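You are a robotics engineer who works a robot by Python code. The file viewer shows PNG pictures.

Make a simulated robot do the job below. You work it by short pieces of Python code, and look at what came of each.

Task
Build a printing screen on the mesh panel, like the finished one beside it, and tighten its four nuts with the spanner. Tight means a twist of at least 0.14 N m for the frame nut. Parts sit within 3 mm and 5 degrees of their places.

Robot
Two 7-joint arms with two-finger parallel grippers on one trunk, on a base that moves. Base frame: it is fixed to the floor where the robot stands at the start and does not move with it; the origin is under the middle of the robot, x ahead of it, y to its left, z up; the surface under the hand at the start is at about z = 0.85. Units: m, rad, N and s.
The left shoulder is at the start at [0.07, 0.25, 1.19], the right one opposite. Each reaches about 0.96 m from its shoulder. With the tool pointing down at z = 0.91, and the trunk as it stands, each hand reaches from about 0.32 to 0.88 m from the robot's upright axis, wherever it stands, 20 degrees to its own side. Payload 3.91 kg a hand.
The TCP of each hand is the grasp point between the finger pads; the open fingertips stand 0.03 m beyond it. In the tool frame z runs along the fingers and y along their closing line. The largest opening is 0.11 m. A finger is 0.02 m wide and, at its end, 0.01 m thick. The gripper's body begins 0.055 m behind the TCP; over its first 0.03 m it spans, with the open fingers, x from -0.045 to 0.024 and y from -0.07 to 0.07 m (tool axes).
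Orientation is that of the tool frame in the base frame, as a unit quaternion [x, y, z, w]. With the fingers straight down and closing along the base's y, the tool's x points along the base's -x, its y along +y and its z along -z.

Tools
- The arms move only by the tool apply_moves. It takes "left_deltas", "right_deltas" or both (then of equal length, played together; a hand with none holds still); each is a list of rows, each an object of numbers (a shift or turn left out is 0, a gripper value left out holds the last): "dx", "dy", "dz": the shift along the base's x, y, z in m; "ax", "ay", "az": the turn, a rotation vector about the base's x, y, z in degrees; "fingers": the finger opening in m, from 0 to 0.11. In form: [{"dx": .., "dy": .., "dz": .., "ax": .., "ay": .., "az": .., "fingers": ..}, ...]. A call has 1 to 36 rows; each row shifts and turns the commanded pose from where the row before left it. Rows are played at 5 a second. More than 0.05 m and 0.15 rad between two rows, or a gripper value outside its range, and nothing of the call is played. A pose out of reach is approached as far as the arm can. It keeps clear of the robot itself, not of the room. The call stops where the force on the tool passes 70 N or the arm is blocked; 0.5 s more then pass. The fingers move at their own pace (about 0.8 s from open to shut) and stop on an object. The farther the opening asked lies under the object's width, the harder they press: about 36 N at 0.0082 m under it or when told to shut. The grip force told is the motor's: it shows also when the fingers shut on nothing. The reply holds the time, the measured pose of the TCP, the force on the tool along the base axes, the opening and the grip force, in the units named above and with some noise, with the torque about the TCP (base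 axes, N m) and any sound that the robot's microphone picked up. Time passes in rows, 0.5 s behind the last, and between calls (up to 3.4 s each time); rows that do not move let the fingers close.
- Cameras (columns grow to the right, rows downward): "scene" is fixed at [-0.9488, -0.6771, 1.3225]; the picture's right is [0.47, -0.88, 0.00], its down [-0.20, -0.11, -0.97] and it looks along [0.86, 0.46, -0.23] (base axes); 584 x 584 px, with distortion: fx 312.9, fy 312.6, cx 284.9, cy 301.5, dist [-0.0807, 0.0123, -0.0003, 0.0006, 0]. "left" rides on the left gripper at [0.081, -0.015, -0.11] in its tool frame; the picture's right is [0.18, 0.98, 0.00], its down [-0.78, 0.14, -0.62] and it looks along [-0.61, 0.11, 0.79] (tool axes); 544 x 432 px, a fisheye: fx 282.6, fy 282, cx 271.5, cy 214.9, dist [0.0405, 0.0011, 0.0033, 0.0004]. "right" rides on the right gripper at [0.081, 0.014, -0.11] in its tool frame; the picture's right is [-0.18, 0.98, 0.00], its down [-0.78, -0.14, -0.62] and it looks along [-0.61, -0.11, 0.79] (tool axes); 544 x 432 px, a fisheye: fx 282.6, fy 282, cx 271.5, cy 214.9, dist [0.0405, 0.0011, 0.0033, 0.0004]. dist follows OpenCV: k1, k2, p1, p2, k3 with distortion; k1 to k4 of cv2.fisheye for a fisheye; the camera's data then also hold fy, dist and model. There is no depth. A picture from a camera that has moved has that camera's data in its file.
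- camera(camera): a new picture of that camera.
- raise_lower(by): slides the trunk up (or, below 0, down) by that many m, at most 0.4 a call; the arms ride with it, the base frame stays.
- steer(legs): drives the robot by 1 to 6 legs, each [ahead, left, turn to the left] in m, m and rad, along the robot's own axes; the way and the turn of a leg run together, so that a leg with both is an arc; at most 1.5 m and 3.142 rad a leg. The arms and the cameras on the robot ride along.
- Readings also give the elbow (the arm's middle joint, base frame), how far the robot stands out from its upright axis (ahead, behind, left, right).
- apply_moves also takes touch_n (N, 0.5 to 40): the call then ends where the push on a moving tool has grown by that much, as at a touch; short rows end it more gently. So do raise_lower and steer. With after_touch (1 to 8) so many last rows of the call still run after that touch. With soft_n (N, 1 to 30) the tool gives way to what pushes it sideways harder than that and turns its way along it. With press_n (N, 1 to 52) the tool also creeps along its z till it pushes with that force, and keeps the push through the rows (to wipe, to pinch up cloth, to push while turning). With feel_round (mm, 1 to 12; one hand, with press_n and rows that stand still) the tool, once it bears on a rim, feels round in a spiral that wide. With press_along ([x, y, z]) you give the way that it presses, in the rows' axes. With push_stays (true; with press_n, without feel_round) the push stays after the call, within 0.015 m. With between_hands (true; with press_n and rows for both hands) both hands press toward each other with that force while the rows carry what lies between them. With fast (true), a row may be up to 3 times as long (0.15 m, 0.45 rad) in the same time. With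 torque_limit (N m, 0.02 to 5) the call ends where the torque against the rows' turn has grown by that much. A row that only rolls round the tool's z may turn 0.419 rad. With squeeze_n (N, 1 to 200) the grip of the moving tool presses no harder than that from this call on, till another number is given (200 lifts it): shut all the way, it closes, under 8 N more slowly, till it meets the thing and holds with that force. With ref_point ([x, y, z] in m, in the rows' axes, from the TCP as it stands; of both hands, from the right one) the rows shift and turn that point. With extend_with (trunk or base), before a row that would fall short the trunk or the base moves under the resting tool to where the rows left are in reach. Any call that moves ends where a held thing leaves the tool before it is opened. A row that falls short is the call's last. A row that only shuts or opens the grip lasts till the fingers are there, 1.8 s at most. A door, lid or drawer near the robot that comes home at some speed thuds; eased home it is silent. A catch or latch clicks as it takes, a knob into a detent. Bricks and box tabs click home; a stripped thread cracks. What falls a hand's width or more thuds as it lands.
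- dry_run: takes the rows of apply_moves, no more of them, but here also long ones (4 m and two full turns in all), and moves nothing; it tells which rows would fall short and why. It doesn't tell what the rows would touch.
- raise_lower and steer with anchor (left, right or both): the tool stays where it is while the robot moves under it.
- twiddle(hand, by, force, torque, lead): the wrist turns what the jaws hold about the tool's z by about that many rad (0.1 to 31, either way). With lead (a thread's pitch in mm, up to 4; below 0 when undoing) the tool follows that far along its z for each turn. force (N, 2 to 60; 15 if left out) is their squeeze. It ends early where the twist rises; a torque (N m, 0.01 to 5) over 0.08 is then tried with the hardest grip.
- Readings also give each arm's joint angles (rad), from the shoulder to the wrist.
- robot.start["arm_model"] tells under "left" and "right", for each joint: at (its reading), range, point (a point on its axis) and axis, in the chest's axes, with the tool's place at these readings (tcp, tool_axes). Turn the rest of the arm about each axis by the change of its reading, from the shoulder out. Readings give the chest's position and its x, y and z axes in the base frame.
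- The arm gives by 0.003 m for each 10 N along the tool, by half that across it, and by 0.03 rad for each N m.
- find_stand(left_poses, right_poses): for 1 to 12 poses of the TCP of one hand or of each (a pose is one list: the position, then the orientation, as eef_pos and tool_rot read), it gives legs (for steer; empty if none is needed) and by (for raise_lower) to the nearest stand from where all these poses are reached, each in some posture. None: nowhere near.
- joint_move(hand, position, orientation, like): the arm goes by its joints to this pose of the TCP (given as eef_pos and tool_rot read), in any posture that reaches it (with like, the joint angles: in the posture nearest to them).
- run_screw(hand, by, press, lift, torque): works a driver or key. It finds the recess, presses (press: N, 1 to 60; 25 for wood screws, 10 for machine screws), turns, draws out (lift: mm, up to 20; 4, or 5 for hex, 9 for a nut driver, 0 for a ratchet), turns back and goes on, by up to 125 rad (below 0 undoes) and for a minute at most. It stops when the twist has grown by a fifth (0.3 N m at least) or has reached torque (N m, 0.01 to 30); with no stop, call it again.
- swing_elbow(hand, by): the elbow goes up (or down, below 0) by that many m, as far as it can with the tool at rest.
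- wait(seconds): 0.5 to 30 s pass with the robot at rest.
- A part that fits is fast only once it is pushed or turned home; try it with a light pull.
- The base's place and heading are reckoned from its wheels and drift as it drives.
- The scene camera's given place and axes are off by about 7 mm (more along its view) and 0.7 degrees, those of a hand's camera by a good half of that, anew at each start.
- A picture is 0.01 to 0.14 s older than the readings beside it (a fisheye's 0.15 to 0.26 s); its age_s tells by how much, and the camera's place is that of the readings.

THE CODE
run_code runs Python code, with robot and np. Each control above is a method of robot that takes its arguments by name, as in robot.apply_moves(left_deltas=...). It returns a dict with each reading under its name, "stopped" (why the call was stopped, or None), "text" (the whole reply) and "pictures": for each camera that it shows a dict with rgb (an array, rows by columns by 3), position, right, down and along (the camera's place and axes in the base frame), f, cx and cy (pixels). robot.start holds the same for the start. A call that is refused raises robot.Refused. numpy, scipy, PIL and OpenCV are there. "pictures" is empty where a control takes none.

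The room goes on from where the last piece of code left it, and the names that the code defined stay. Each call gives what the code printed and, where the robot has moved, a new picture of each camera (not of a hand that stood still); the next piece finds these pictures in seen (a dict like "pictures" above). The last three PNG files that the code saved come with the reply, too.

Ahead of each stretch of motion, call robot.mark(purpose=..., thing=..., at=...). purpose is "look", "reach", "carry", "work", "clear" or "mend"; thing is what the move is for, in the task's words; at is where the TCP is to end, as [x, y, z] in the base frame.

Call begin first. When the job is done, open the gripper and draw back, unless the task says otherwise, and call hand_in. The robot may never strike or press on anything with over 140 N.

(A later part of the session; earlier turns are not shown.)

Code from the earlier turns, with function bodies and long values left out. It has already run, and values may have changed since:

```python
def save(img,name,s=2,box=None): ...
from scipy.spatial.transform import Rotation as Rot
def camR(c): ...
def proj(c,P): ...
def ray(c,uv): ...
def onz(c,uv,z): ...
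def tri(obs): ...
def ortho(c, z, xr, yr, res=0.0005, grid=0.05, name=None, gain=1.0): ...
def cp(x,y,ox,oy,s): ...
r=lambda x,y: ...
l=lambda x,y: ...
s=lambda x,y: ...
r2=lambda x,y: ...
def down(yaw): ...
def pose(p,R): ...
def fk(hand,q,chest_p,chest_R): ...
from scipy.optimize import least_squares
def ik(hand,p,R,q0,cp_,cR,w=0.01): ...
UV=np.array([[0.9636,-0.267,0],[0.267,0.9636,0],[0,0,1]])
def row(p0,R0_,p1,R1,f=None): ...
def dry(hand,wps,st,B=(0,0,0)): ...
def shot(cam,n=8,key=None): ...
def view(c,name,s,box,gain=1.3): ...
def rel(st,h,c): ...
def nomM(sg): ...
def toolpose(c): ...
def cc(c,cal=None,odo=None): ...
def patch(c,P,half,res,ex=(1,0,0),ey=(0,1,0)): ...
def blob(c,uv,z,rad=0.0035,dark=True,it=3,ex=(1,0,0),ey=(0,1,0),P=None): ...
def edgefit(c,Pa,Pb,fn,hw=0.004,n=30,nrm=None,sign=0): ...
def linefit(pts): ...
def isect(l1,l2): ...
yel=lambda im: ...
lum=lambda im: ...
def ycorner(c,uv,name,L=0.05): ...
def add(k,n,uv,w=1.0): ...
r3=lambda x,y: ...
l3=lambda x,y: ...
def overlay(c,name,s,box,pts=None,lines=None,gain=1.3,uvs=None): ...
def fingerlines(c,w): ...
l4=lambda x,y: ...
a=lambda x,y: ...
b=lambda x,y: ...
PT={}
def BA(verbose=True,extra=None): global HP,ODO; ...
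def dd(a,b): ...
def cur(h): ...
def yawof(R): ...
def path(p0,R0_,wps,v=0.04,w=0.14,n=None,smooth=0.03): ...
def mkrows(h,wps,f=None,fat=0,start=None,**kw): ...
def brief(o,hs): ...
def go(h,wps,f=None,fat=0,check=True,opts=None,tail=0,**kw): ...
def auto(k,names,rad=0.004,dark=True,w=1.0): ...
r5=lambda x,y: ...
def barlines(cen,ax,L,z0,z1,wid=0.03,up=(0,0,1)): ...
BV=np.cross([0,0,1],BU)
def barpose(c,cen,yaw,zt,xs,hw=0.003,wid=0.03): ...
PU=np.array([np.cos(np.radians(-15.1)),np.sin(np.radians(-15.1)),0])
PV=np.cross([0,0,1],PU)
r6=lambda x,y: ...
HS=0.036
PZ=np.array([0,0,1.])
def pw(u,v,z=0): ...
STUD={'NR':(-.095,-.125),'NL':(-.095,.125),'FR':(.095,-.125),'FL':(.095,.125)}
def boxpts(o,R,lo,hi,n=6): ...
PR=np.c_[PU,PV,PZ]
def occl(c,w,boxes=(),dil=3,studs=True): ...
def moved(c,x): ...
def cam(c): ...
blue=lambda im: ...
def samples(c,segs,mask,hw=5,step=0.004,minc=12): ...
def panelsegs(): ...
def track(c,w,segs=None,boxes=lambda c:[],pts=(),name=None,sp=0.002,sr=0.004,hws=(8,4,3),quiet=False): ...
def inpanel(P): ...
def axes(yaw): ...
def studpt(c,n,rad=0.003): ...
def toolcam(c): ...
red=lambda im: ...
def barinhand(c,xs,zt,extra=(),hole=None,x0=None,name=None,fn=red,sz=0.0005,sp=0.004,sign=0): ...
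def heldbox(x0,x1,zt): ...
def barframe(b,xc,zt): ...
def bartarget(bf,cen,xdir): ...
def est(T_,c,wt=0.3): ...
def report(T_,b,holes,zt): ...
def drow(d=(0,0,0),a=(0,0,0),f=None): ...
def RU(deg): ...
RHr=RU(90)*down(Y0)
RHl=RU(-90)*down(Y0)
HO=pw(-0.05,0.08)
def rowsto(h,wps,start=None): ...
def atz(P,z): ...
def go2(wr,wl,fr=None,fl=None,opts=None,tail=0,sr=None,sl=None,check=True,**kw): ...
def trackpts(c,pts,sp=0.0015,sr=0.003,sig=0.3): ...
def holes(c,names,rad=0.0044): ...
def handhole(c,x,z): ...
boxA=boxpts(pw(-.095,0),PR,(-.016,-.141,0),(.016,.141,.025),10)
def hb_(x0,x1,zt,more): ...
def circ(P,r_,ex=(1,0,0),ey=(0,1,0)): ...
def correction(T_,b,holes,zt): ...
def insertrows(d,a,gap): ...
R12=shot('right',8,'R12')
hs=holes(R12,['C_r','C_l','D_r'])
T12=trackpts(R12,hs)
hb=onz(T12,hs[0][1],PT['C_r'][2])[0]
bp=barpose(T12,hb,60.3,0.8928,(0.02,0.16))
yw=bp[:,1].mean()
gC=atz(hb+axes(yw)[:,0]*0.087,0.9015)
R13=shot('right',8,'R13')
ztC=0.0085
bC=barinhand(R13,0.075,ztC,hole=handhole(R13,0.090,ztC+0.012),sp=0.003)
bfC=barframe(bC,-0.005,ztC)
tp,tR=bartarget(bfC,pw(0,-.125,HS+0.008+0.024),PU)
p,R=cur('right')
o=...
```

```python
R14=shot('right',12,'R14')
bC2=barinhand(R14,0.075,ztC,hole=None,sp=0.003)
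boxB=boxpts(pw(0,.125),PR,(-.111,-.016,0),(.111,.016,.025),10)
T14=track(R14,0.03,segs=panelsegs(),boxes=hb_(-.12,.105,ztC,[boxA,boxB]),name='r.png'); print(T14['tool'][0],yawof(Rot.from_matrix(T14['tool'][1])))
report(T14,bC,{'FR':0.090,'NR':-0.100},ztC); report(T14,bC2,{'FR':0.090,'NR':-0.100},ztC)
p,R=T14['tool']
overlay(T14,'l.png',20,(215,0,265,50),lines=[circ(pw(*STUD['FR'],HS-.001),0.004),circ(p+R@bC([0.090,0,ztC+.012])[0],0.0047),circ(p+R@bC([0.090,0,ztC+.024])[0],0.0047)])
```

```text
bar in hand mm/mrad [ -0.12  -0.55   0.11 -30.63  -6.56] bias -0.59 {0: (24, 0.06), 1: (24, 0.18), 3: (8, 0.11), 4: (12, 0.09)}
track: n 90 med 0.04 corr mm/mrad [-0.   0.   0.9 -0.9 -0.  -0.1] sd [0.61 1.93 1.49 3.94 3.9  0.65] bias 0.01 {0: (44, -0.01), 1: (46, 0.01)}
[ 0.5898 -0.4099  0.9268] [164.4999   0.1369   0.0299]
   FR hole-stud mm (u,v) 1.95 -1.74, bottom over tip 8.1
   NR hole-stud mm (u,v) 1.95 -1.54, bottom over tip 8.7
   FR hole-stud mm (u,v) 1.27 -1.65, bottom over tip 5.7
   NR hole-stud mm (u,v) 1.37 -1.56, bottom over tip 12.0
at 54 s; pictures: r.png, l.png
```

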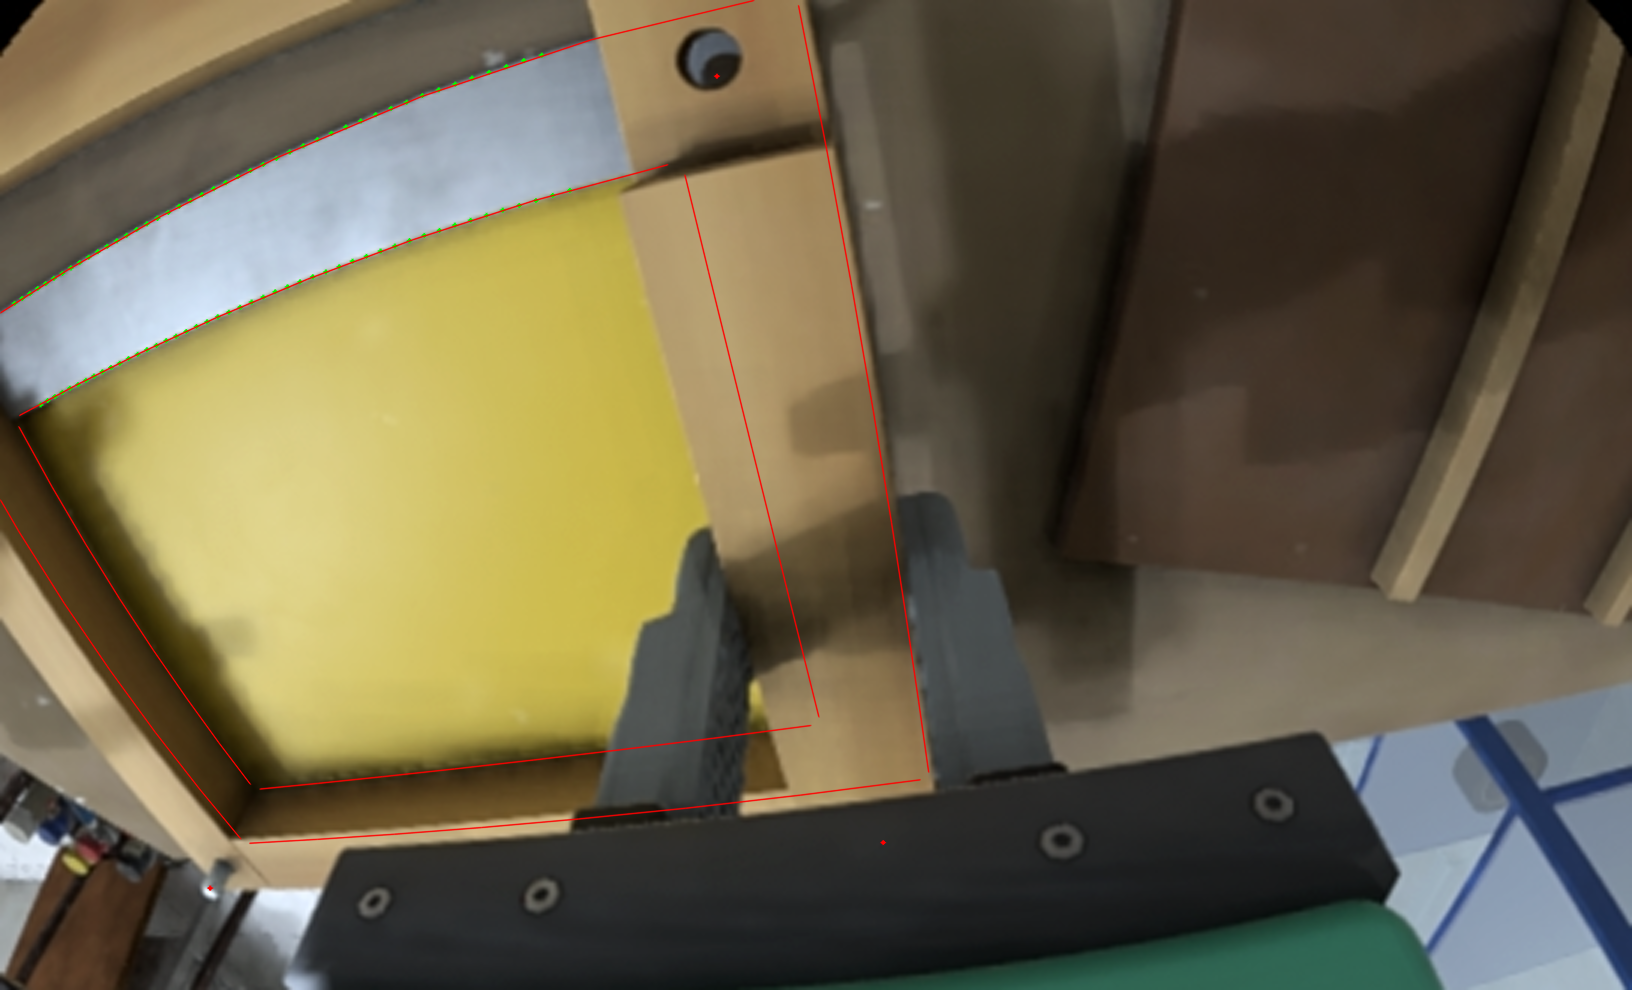

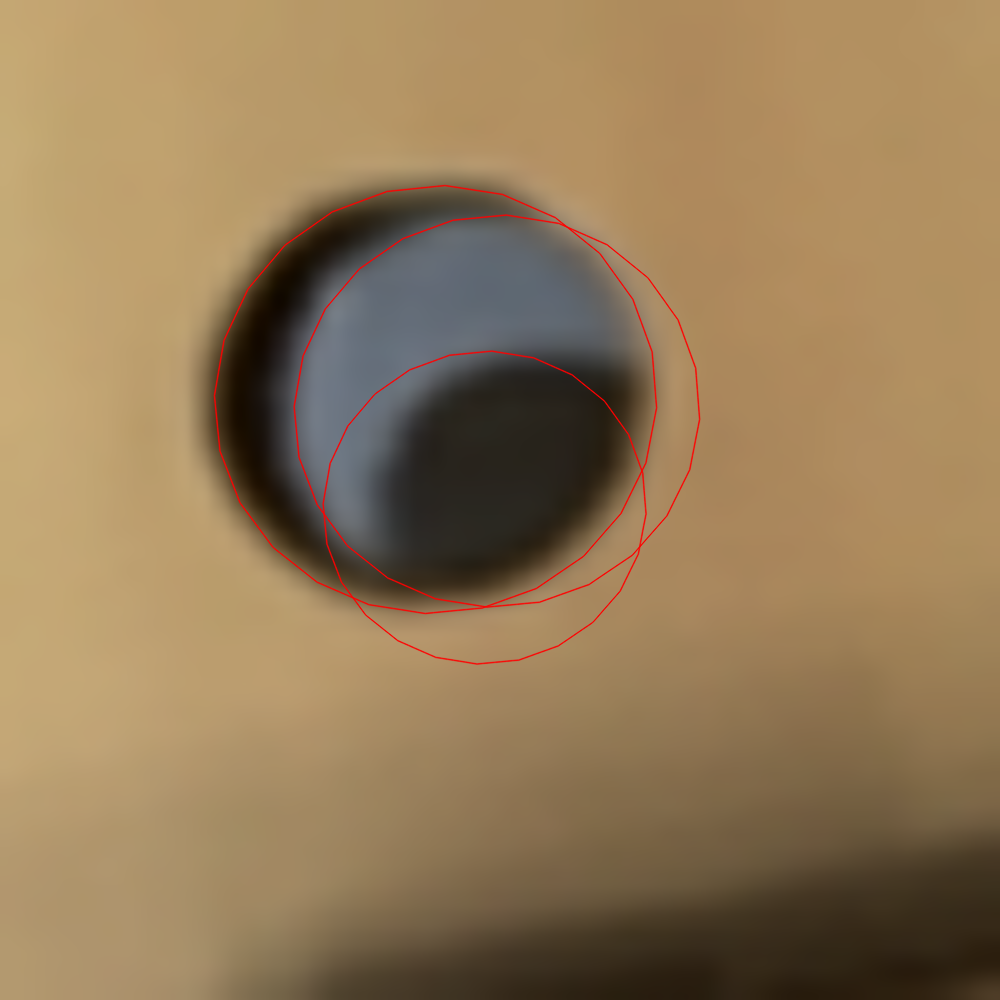

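```python
T14=track(R14,0.03,segs=panelsegs(),boxes=hb_(-.12,.105,ztC,[boxA,boxB]),pts=[(pw(*STUD['FR'],HS-0.001),cp(550,511,215,0,20))])
report(T14,bC,{'FR':0.090,'NR':-0.100},ztC)
robot.mark(purpose='carry',thing='second short frame bar',at=[float(tp[0]),float(tp[1]),0.882])
o=robot.apply_moves(right_deltas=insertrows(*correction(T14,bC,{'FR':0.090,'NR':-0.100},ztC)),touch_n=6); brief(o,['right'])
```

```text
track: n 90 med 0.04 corr mm/mrad [ 0.1 -0.   1.  -0.5  1.7  0.1] sd [0.57 0.75 1.55 3.74 4.65 0.65] bias 0.01 {0: (44, -0.0), 1: (46, 0.0)}
   FR hole-stud mm (u,v) 2.05 -1.70, bottom over tip 8.1
   NR hole-stud mm (u,v) 2.06 -1.53, bottom over tip 9.0
shift mm [-1.5622  2.0964  0.    ] turn 0.050661105902740824 gap 0.008514205476602421
t 55.4 stopped: stopped in row 6 (right hand): the force on the tool changed by as much as was asked; the commanded pose now lies on the row's line, as far along as the tool got
   right joints allow a turn about the tool's z of [5.061, -1.047]
   stopped in row 6 (right hand) the force on the tool changed by as much as was asked; the commanded pose now lies on the row's line, as far along as the tool got
  right pose [ 0.5897 -0.4074  0.9212] ypr [164.74  -0.18  -0.16] read [0.5886, -0.4079, 0.9206] F [1.1, -0.2, 0.5] T [0.01, -0.07, 0.02] w 0.0291 g 36.0
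   q [1.084, 1.042, -1.222, 2.133, 1.321, -1.627, -1.979] elbow [0.3387, -0.686, 1.095]
at 55 s; pictures: scene, right, left
```

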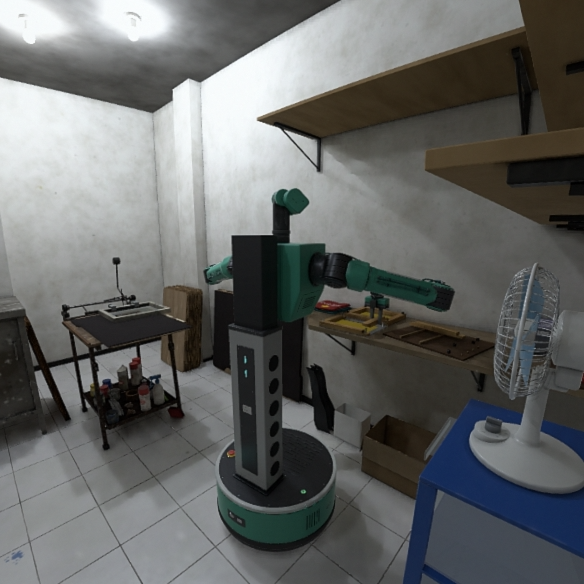

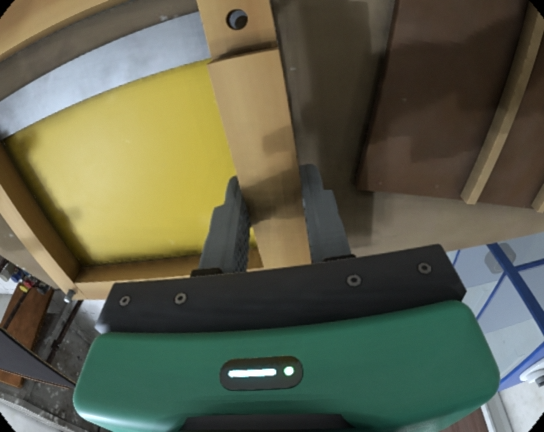

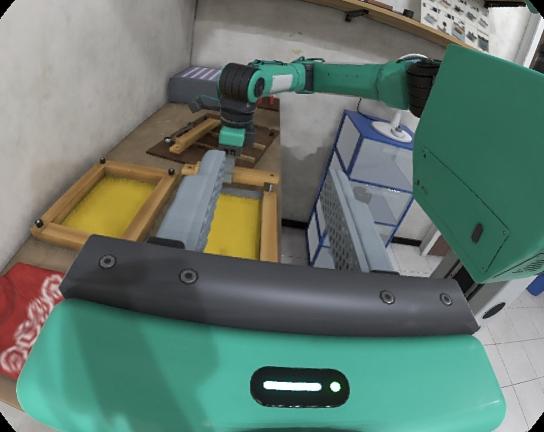

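```python
def track(c,w,segs=None,boxes=lambda c:[],pts=(),name=None,sp=0.002,sr=0.004,hws=(8,4,3),quiet=False,sig=0.2):
    c0=cam(c) if 'tool' not in c else c; segs=panelsegs() if segs is None else segs; x=np.zeros(7)
    for hw in hws:
        d=moved(c0,x[:6]); sm=samples(d,segs,occl(d,w,boxes(d)),hw)
        P=np.array([t[0] for t in sm]); U=np.array([t[1] for t in sm]); N=np.array([t[2] for t in sm])
        def f(x):
            d=moved(c0,x[:6]); e=(((proj(d,P)-U)*N).sum(1)+x[6])/0.5; e=np.sign(e)*np.sqrt(np.log1p(e*e))
            return np.r_[e,x[:3]/sp,x[3:6]/sr,x[6]/0.2,np.ravel([(proj(d,a)[0]-b)/sig for a,b in pts])]
        s=least_squares(f,x,x_scale=[1e-3]*6+[1]); x=s.x
    d=moved(c0,x[:6]); e=((proj(d,P)-U)*N).sum(1)+x[6]; si=np.array([t[3] for t in sm]); sd=np.sqrt(np.diag(np.linalg.inv(s.jac.T@s.jac)))
    if not quiet: print('track: n',len(e),'med',np.round(np.median(np.abs(e)),2),'corr mm/mrad',np.round(x[:6]*1e3,1),'sd',np.round(sd[:6]*1e3,2),'bias',round(x[6],2),{int(i):(int((si==i).sum()),round(float(np.median(e[si==i])),2)) for i in set(si)},'pts',[np.round(proj(d,a)[0]-b,2) for a,b in pts])
    if name: overlay(d,name,3,(0,0,544,330),lines=[[t[0],t[1]] for t in segs],uvs=U,pts=[pw(*s_,HS) for s_ in STUD.values()],gain=1.1)
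    return d
R15=shot('right',12,'R15')
T15=track(R15,0.03,segs=panelsegs(),boxes=hb_(-.12,.105,ztC,[boxA,boxB]))
report(T15,bC,{'FR':0.090,'NR':-0.100},ztC)
p,R=T15['tool']
overlay(T15,'l.png',20,(215,0,265,50),lines=[circ(pw(*STUD['FR'],HS-.001),0.004),circ(p+R@bC([0.090,0,ztC+.012])[0],0.0047),circ(p+R@bC([0.090,0,ztC+.024])[0],0.0047)])
```

```text
track: n 88 med 0.04 corr mm/mrad [ 0.   0.   0.5 -0.5 -0.1  0.5] sd [0.6  1.93 1.34 3.74 3.89 0.78] bias 0.01 {0: (42, 0.01), 1: (46, 0.0)} pts []
   FR hole-stud mm (u,v) 1.39 1.02, bottom over tip 3.5
   NR hole-stud mm (u,v) 1.39 0.31, bottom over tip 2.9
at 55 s; pictures: l.png
```

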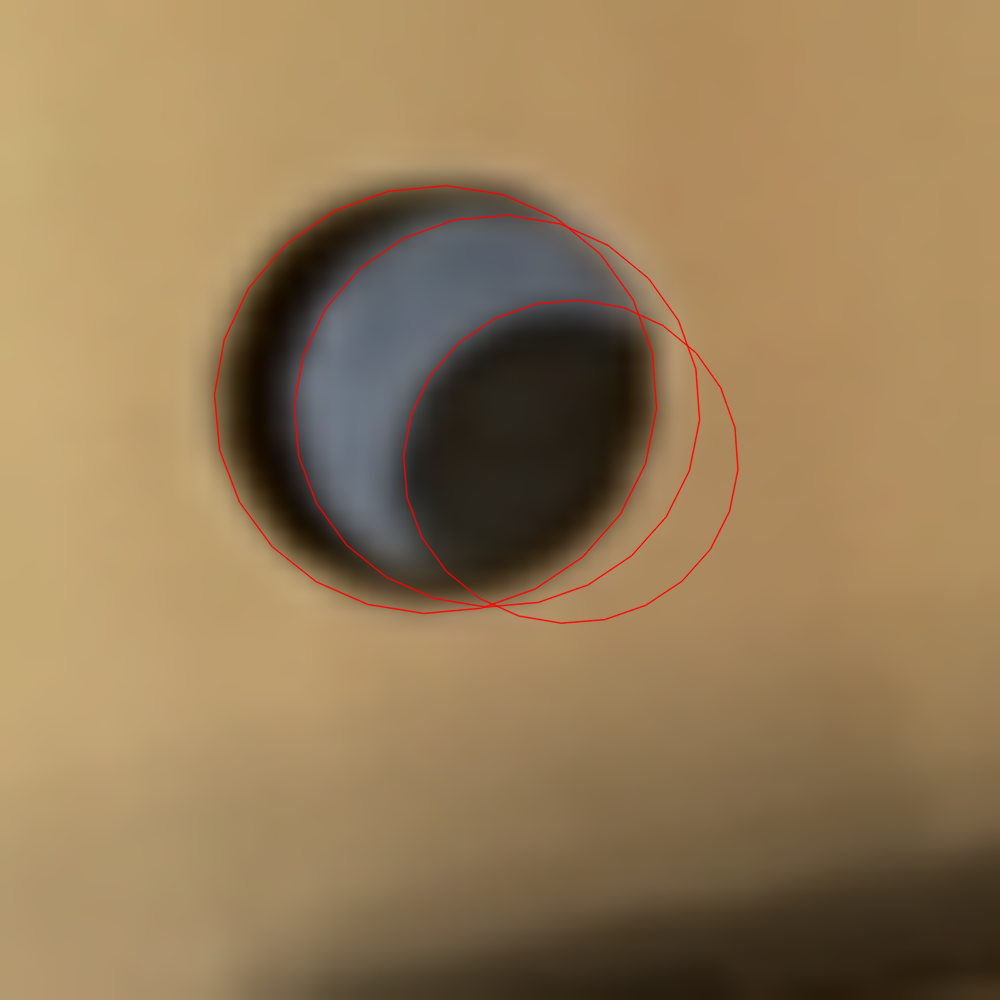

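```python
T15=track(R15,0.03,segs=panelsegs(),boxes=hb_(-.12,.105,ztC,[boxA,boxB]),pts=[(pw(*STUD['FR'],HS-0.001),cp(574,472,215,0,20))])
report(T15,bC,{'FR':0.090,'NR':-0.100},ztC)
d,a,gap=correction(T15,bC,{'FR':0.090,'NR':-0.100},ztC)
robot.mark(purpose='carry',thing='second short frame bar',at=[float(tp[0]),float(tp[1]),0.882])
o=robot.apply_moves(right_deltas=[drow(d,(0,0,a))]+insertrows(np.zeros(3),0,gap),touch_n=6); brief(o,['right'])
```

```text
track: n 88 med 0.04 corr mm/mrad [ 0.4 -0.1  0.8  0.4  3.6  1.1] sd [0.19 0.2  1.32 3.67 2.82 0.7 ] bias 0.02 {0: (42, 0.01), 1: (46, -0.02)} pts [array([-0.03, -0.13])]
   FR hole-stud mm (u,v) 1.62 1.07, bottom over tip 3.5
   NR hole-stud mm (u,v) 1.62 0.26, bottom over tip 3.5
shift mm [-1.7428 -0.2419  0.    ] turn -0.24429013525273335 gap 0.003497187668466517
t 58.6 stopped: stopped in row 14 (right hand): the force on the tool changed by as much as was asked; the commanded pose now lies on the row's line, as far along as the tool got
   right joints allow a turn about the tool's z of [5.061, -1.047]
   stopped in row 14 (right hand) the force on the tool changed by as much as was asked; the commanded pose now lies on the row's line, as far along as the tool got
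  right pose [ 0.5855 -0.4075  0.8952] ypr [164.66   0.12   0.31] read [0.5868, -0.4071, 0.894] F [-0.8, -0.6, -1.4] T [0.0, 0.0, -0.03] w 0.0291 g 35.9
   q [1.037, 1.044, -1.241, 2.119, 1.278, -1.58, -1.99] elbow [0.3352, -0.6807, 1.0855]
at 59 s; pictures: scene, right
```

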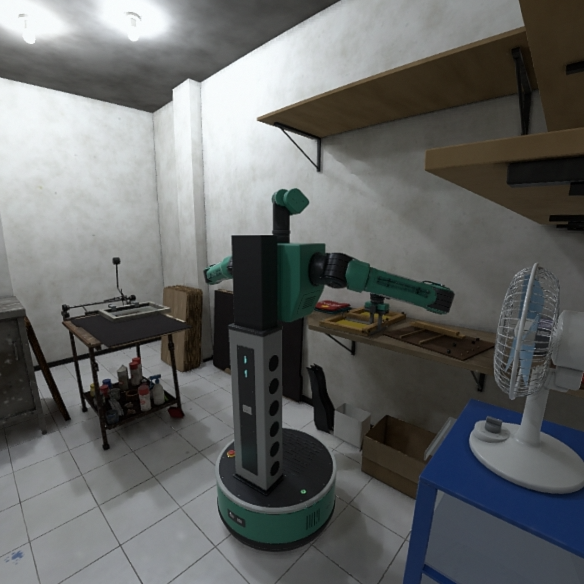

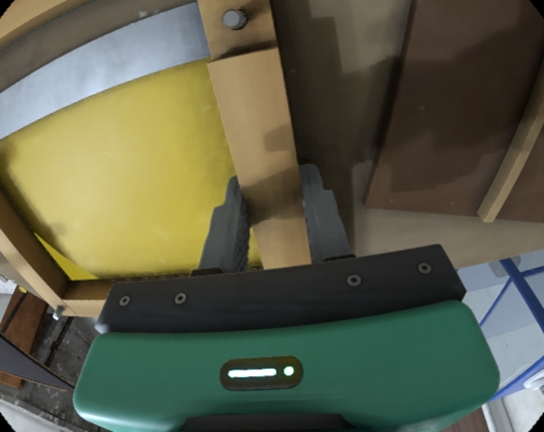

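```python
R16=shot('right',12,'R16')
T16=track(R16,0.03,segs=panelsegs(),boxes=hb_(-.12,.105,ztC,[boxA,boxB]))
sp_=studpt(T16,'FR'); 
T16=track(R16,0.03,segs=panelsegs(),boxes=hb_(-.12,.105,ztC,[boxA,boxB]),pts=[sp_])
report(T16,bC,{'FR':0.090,'NR':-0.100},ztC)
p,R=T16['tool']
overlay(T16,'l.png',20,(215,0,265,50),lines=[circ(pw(*STUD['FR'],HS),0.003),circ(p+R@bC([0.090,0,ztC+.012])[0],0.0047)])
Lx=shot('left',12); view(Lx,'r.png',12,(200,150,300,220))
```

```text
track: n 76 med 0.04 corr mm/mrad [ 2.1 -0.6 -0.2 -0.7 -0.1  1.7] sd [0.56 1.93 1.12 3.7  3.9  0.83] bias -0.04 {0: (35, 0.0), 1: (41, 0.0)} pts []
track: n 76 med 0.05 corr mm/mrad [ 2.6 -0.1  0.4  0.6  5.8  2.5] sd [0.12 0.16 1.08 3.63 2.56 0.76] bias -0.04 {0: (35, 0.03), 1: (41, -0.02)} pts [array([-0.04, -0.17])]
   FR hole-stud mm (u,v) -0.55 0.68, bottom over tip -23.7
   NR hole-stud mm (u,v) -0.54 -0.13, bottom over tip -21.8
at 59 s; pictures: l.png, r.png
```

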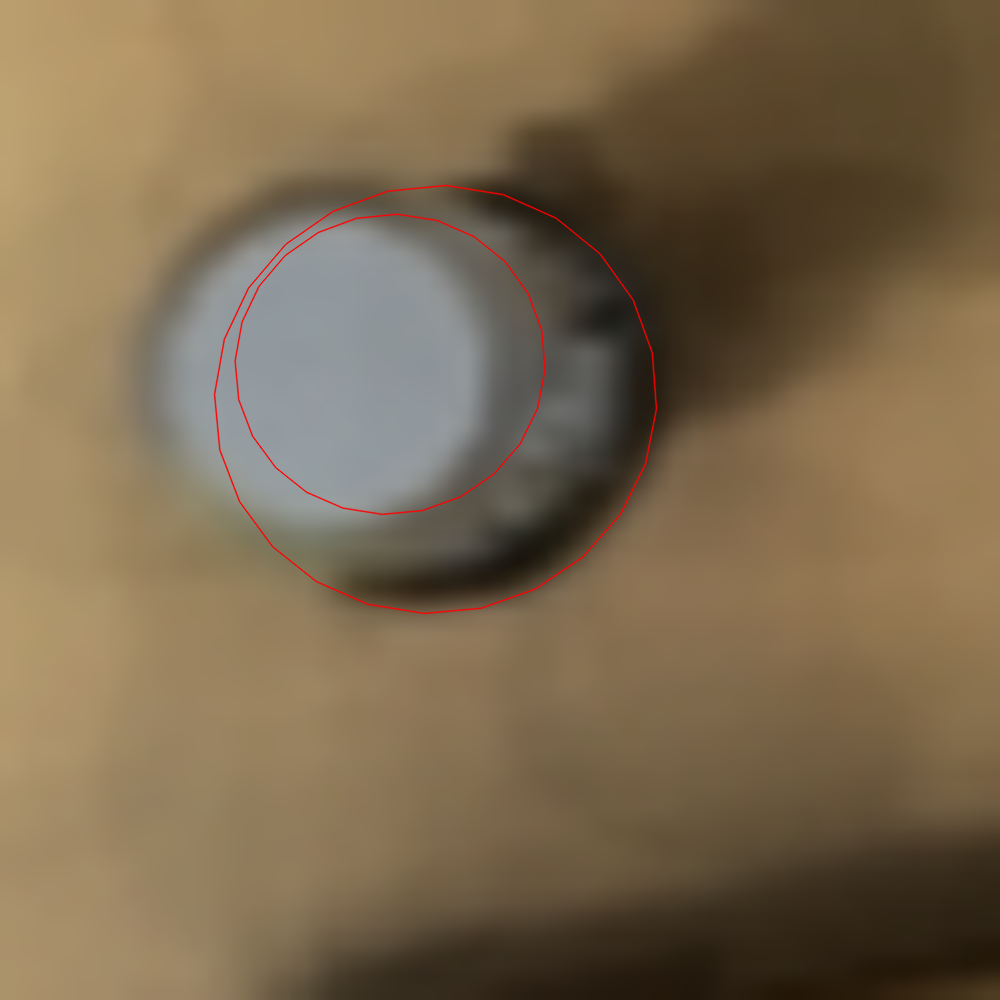

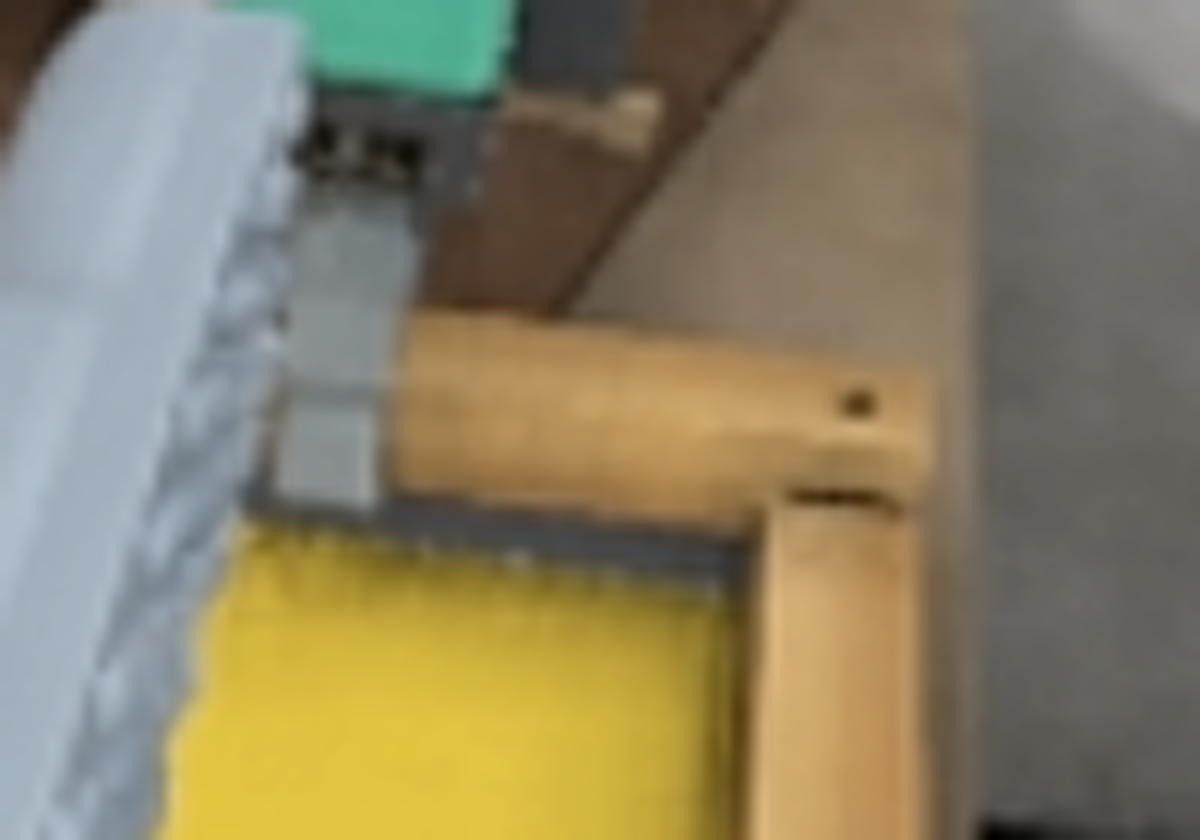

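```python
robot.mark(purpose='carry',thing='second short frame bar',at=[float(tp[0]),float(tp[1]),0.882])
o=robot.apply_moves(right_deltas=[drow(PU*0.001)]+[drow((0,0,-0.002))]*8,touch_n=6); brief(o,['right'])
```

```text
t 61.0 stopped: stopped in row 9 (right hand): the force on the tool changed by as much as was asked; the commanded pose now lies on the row's line, as far along as the tool got
   right joints allow a turn about the tool's z of [5.236, -1.047]
   stopped in row 9 (right hand) the force on the tool changed by as much as was asked; the commanded pose now lies on the row's line, as far along as the tool got
  right pose [ 0.5881 -0.4083  0.8859] ypr [164.93  -0.52   0.11] read [0.5872, -0.4077, 0.8839] F [0.1, 0.8, 0.1] T [-0.1, -0.16, -0.03] w 0.0291 g 36.0
   q [1.021, 1.04, -1.251, 2.112, 1.248, -1.562, -1.995] elbow [0.3298, -0.684, 1.0814]
at 61 s; pictures: scene, right
```

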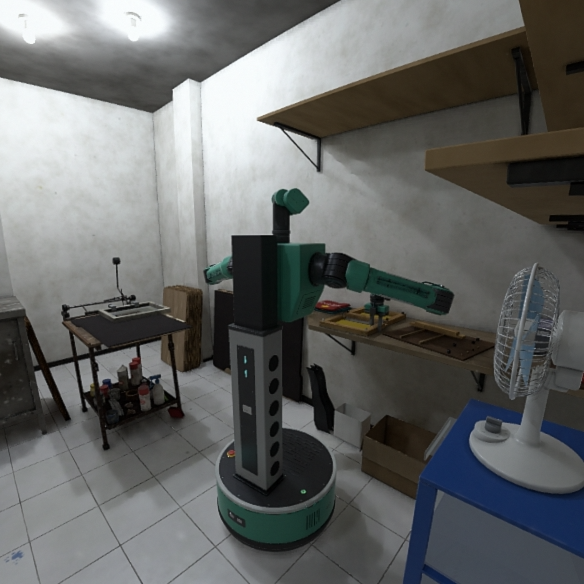

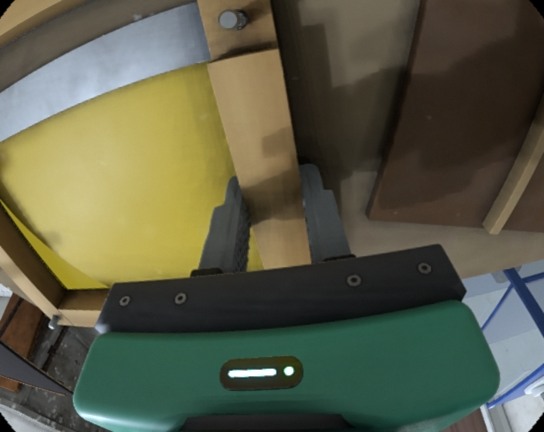

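```python
p,R=cur('right')
robot.mark(purpose='clear',thing='second short frame bar',at=[float(p[0]),float(p[1]),0.95])
o=robot.apply_moves(right_deltas=[drow(f=0.044)])
gD=PT['D_r']+BV*0.107
robot.mark(purpose='reach',thing='far long frame bar',at=[float(gD[0]),float(gD[1]),0.897])
o=go('right',[(atz(p,0.96),R),(atz(gD,0.965),down(60.3))],v=0.04,w=0.135,smooth=0.025,tail=1)
```

```text
t 66.0 stopped: None
   right joints allow a turn about the tool's z of [4.014, -1.92]
  right pose [ 0.6401 -0.7045  0.9638] ypr [60.46 -0.23 -0.19] read [0.6401, -0.7039, 0.9634] F [-0.4, -0.7, 1.0] T [0.0, 0.03, 0.0] w 0.0436 g 0.1
   q [1.096, 1.262, -1.052, 1.532, 1.426, -1.621, -0.97] elbow [0.2668, -0.7133, 1.1358]
at 66 s; pictures: scene, right, left
```

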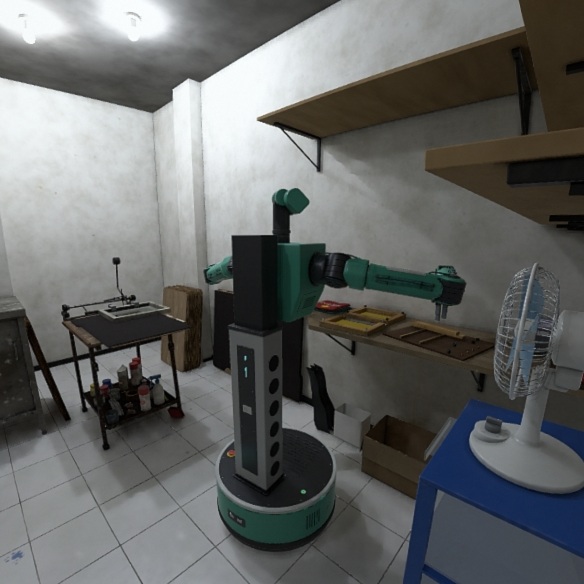

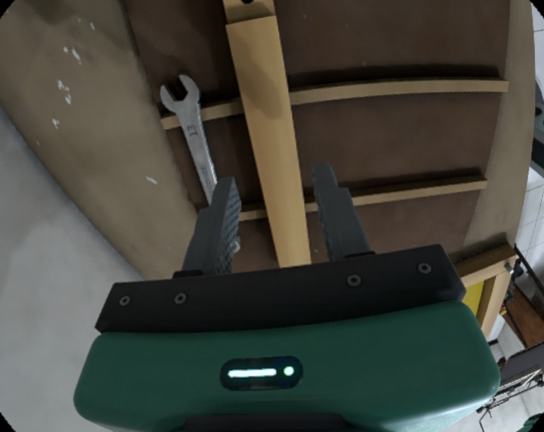

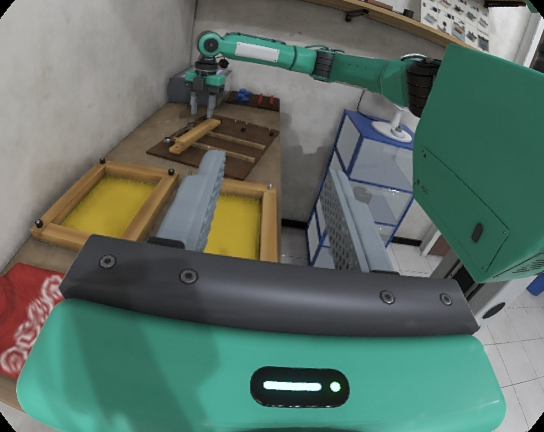

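```python
R17=shot('right',8,'R17')
Ax=axes(60.3); d0=atz(PT['D_r'],0.8928)
segD=[(d0+Ax[:,0]*0.02+Ax[:,1]*sg*.015,d0+Ax[:,0]*0.2+Ax[:,1]*sg*.015,-sg*Ax[:,1],red,1) for sg in (1,-1)]+[(d0+Ax[:,0]*0.015-Ax[:,1]*.012,d0+Ax[:,0]*0.015+Ax[:,1]*.012,Ax[:,0],red,1)]
T17=track(R17,0.044,segs=segD,name='l.png')
ortho(T12,0.873,(0.58,0.80),(-0.83,-0.60),0.0002,grid=0.02,name='r.png',gain=1.2)
print(T17['tool'][0])
```

```text
track: n 96 med 0.06 corr mm/mrad [-2.2  1.5 -0.7  0.6  0.6  5.7] sd [0.31 0.29 1.26 3.72 3.88 0.78] bias -0.02 {0: (45, 0.01), 1: (45, 0.0), 2: (6, 0.0)} pts []
[ 0.638  -0.7029  0.9631]
at 66 s; pictures: l.png, r.png
```

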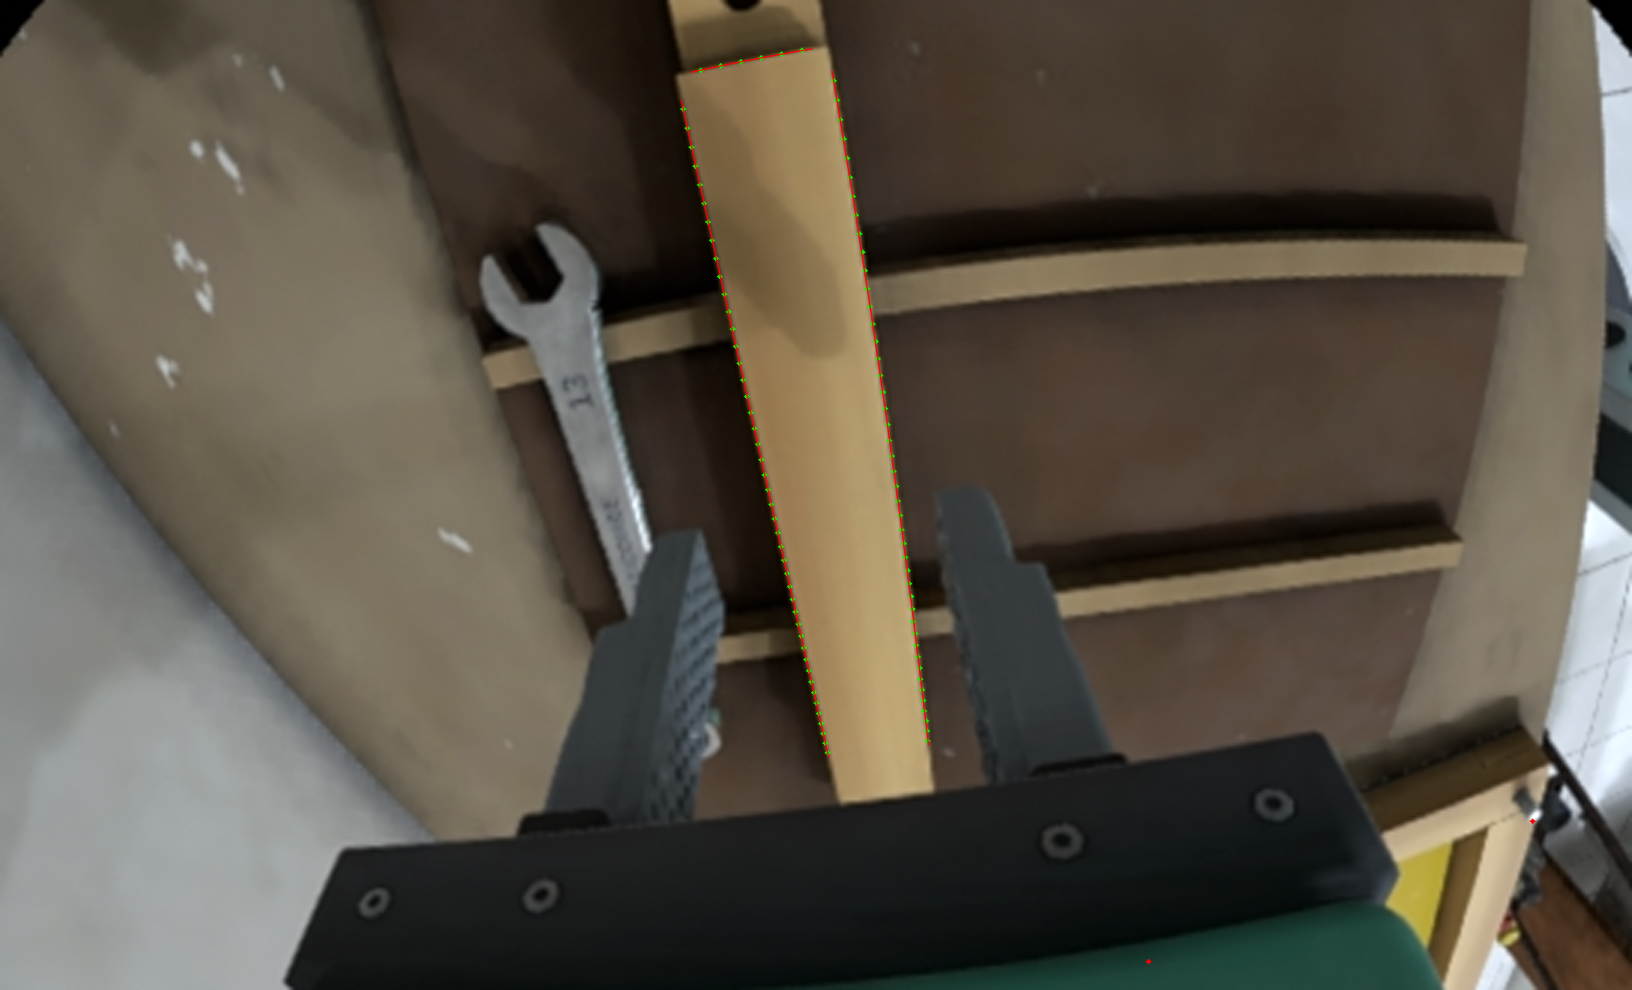

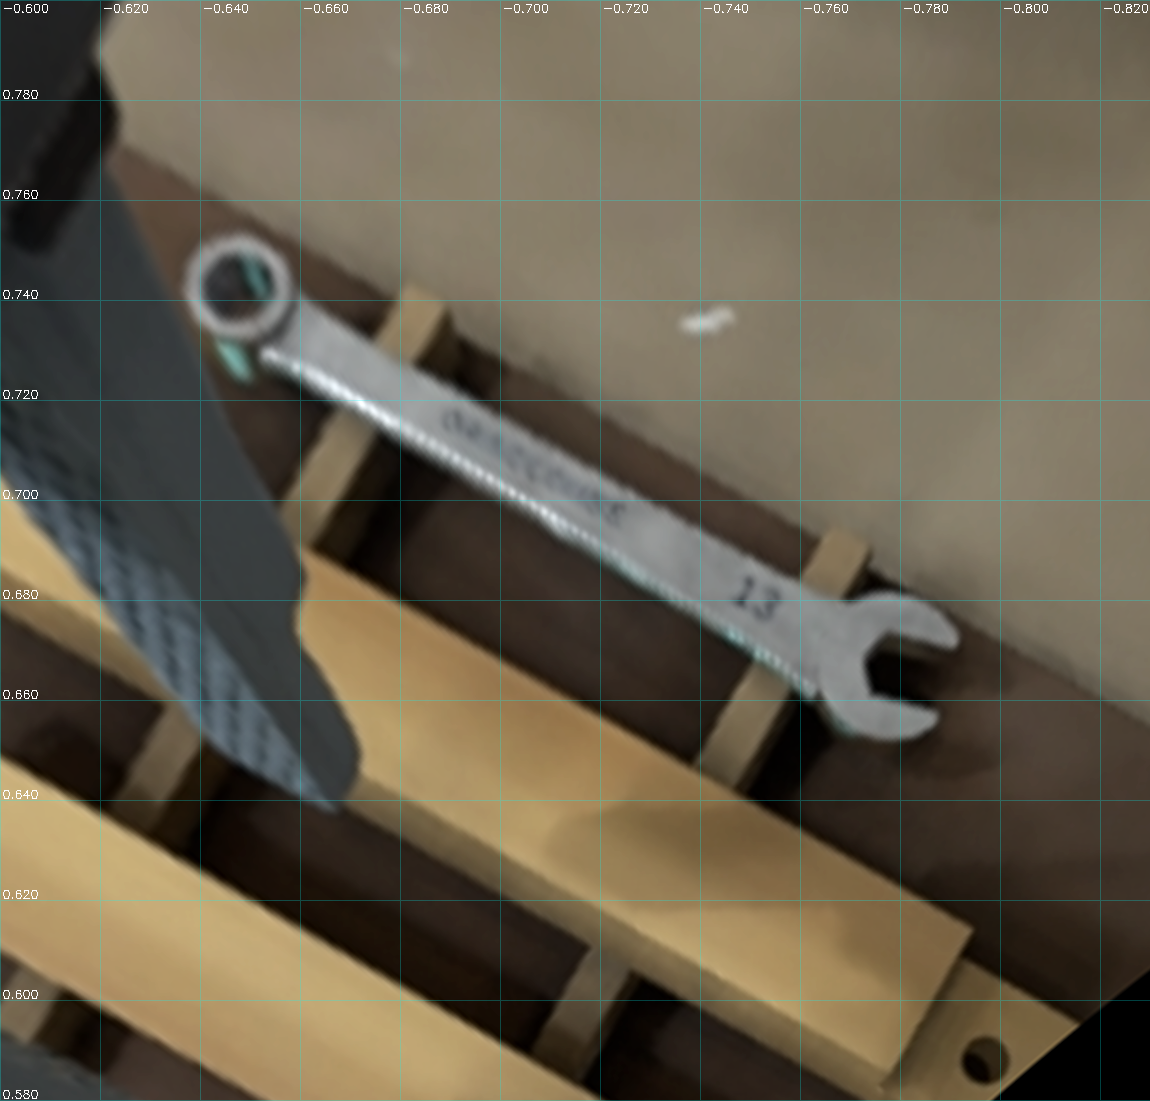

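```python
gD=atz(d0+Ax[:,0]*0.107,0.897)
robot.mark(purpose='reach',thing='far long frame bar',at=[float(a) for a in gD])
o=go('right',[(gD,down(60.3))],start=est(T17,R17),v=0.022)
o=robot.apply_moves(right_deltas=[drow(f=0.0)]); brief(o,['right'])
def emu(h,wps,o,show=3,**kw):
    q=np.array(o[h+'_joint angles']); cpos=np.array(o['chest position']); cR=np.array(o['chest axes']).T; p,R=cur(h)
    for i,(P,Q) in enumerate(path(p,R,wps,**kw)):
        q,e=ik(h,P,Q,q,cpos,cR,w=0.05); pts=fk(h,q,cpos,cR)[2]
        if i%show==0: print(i,np.round(q,2),round(e,3),'elbow',np.round(UV@pts[3],2),'wrist',np.round(UV@pts[5],2))
    print(np.round(q,2),'elbow',np.round(UV@pts[3],2))
HO[2]=1.14
p,R=cur('right')
WD=[(p+[0,0,0.07],R),(atz(p,1.06)+PV*0.1,RU(15)*down(66)),(HO-PV*0.018-PZ*0.018,RHr)]
emu('right',WD,o,v=0.028,w=0.1)
```

```text
t 68.0 stopped: None
   right joints allow a turn about the tool's z of [4.014, -1.92]
  right pose [ 0.6384 -0.7012  0.8989] ypr [60.09  0.12 -0.09] read [0.6403, -0.701, 0.8976] F [0.0, -1.5, 0.3] T [0.01, 0.01, -0.01] w 0.0436 g 0.0
   q [0.995, 1.239, -1.079, 1.504, 1.395, -1.499, -0.965] elbow [0.267, -0.7091, 1.1188]
t 68.6 stopped: None
   left_mean force [-0.36, -0.04, 0.32]
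   right_mean force [-0.08, 0.09, 0.02]
   right joints allow a turn about the tool's z of [4.014, -1.92]
  right pose [ 0.6384 -0.7013  0.8989] ypr [60.09  0.17 -0.05] read [0.6403, -0.7011, 0.8976] F [0.0, -0.5, -0.1] T [-0.03, 0.01, 0.01] w 0.0292 g 35.9
   q [0.995, 1.239, -1.079, 1.503, 1.396, -1.499, -0.967] elbow [0.267, -0.7091, 1.1188]
0 [ 1.01  1.24 -1.07  1.49  1.4  -1.52 -0.97] 0.0 elbow [ 0.45 -0.61  1.12] wrist [ 0.8 -0.5  1.1]
3 [ 1.11  1.25 -1.02  1.54  1.46 -1.66 -0.96] 0.0 elbow [ 0.45 -0.61  1.14] wrist [ 0.8  -0.5   1.17]
6 [ 1.17  1.21 -0.96  1.58  1.61 -1.71 -0.92] 0.0 elbow [ 0.47 -0.61  1.14] wrist [ 0.8  -0.47  1.22]
9 [ 1.14  1.21 -0.89  1.69  1.8  -1.63 -0.84] 0.0 elbow [ 0.46 -0.61  1.14] wrist [ 0.78 -0.44  1.24]
12 [ 1.04  1.25 -0.84  1.85  1.99 -1.39 -0.78] 0.0 elbow [ 0.45 -0.62  1.13] wrist [ 0.74 -0.41  1.23]
15 [ 0.94  1.26 -0.79  2.01  2.14 -1.11 -0.78] 0.0 elbow [ 0.44 -0.62  1.12] wrist [ 0.7  -0.37  1.2 ]
18 [ 0.83  1.21 -0.76  2.15  2.22 -0.83 -0.82] 0.0 elbow [ 0.44 -0.61  1.1 ] wrist [ 0.67 -0.33  1.17]
21 [ 0.72  1.07 -0.76  2.26  2.22 -0.57 -0.87] 0.0 elbow [ 0.46 -0.58  1.05] wrist [ 0.63 -0.27  1.14]
[ 0.69  0.99 -0.77  2.29  2.2  -0.48 -0.9 ] elbow [ 0.47 -0.56  1.02]
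at 69 s; pictures: scene, right
```

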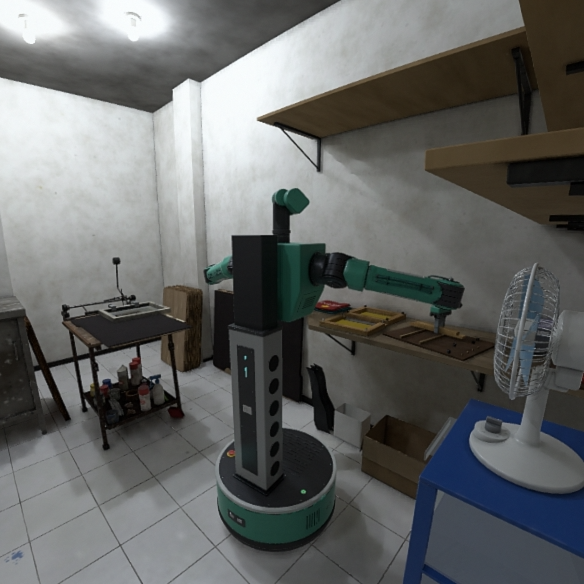

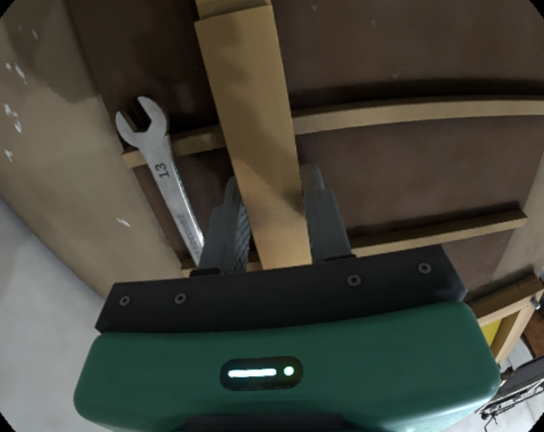

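```python
R18=shot('right',8,'R18'); ztD=0.005
bD=barinhand(R18,0.093,ztD,sp=0.003,sz=0.001)
robot.mark(purpose='carry',thing='far long frame bar, to turn it over between the hands',at=[float(a) for a in WD[-1][0]])
o=go2(WD,[(HO+PV*0.105+PZ*0.035,RHl)],v=0.028,w=0.1,smooth=0.025,tail=1)
```

```text
bar in hand mm/mrad [-0.72 -0.4   0.2   0.21 -0.9 ] bias -0.09 {0: (32, 0.05), 1: (31, 0.05), 3: (7, 0.04), 4: (12, 0.09)}
t 74.5 stopped: None
   left joints allow a turn about the tool's z of [2.443, -5.411]
   right joints allow a turn about the tool's z of [4.363, -2.443]
  right pose [ 0.5858 -0.2105  1.1222] ypr [ 89.72 -15.33  89.93] read [0.5869, -0.211, 1.1218] F [0.2, 0.5, -1.2] T [0.02, 0.0, 0.01] w 0.0294 g 36.1
   q [0.721, 0.997, -0.805, 2.3, 2.19, -0.45, -0.888] elbow [0.3046, -0.6711, 1.0284]
  left pose [ 0.6168 -0.0934  1.1749] ypr [ 90.11  15.05 -89.93] read [0.6166, -0.094, 1.1761] F [0.6, -0.6, 0.0] T [0.02, 0.03, 0.01] w 0.0548 g 0.1
   q [1.133, 0.887, -1.089, 2.142, -0.578, 0.579, -1.087] elbow [0.5487, 0.4297, 1.0897]
at 75 s; pictures: scene, right, left
```

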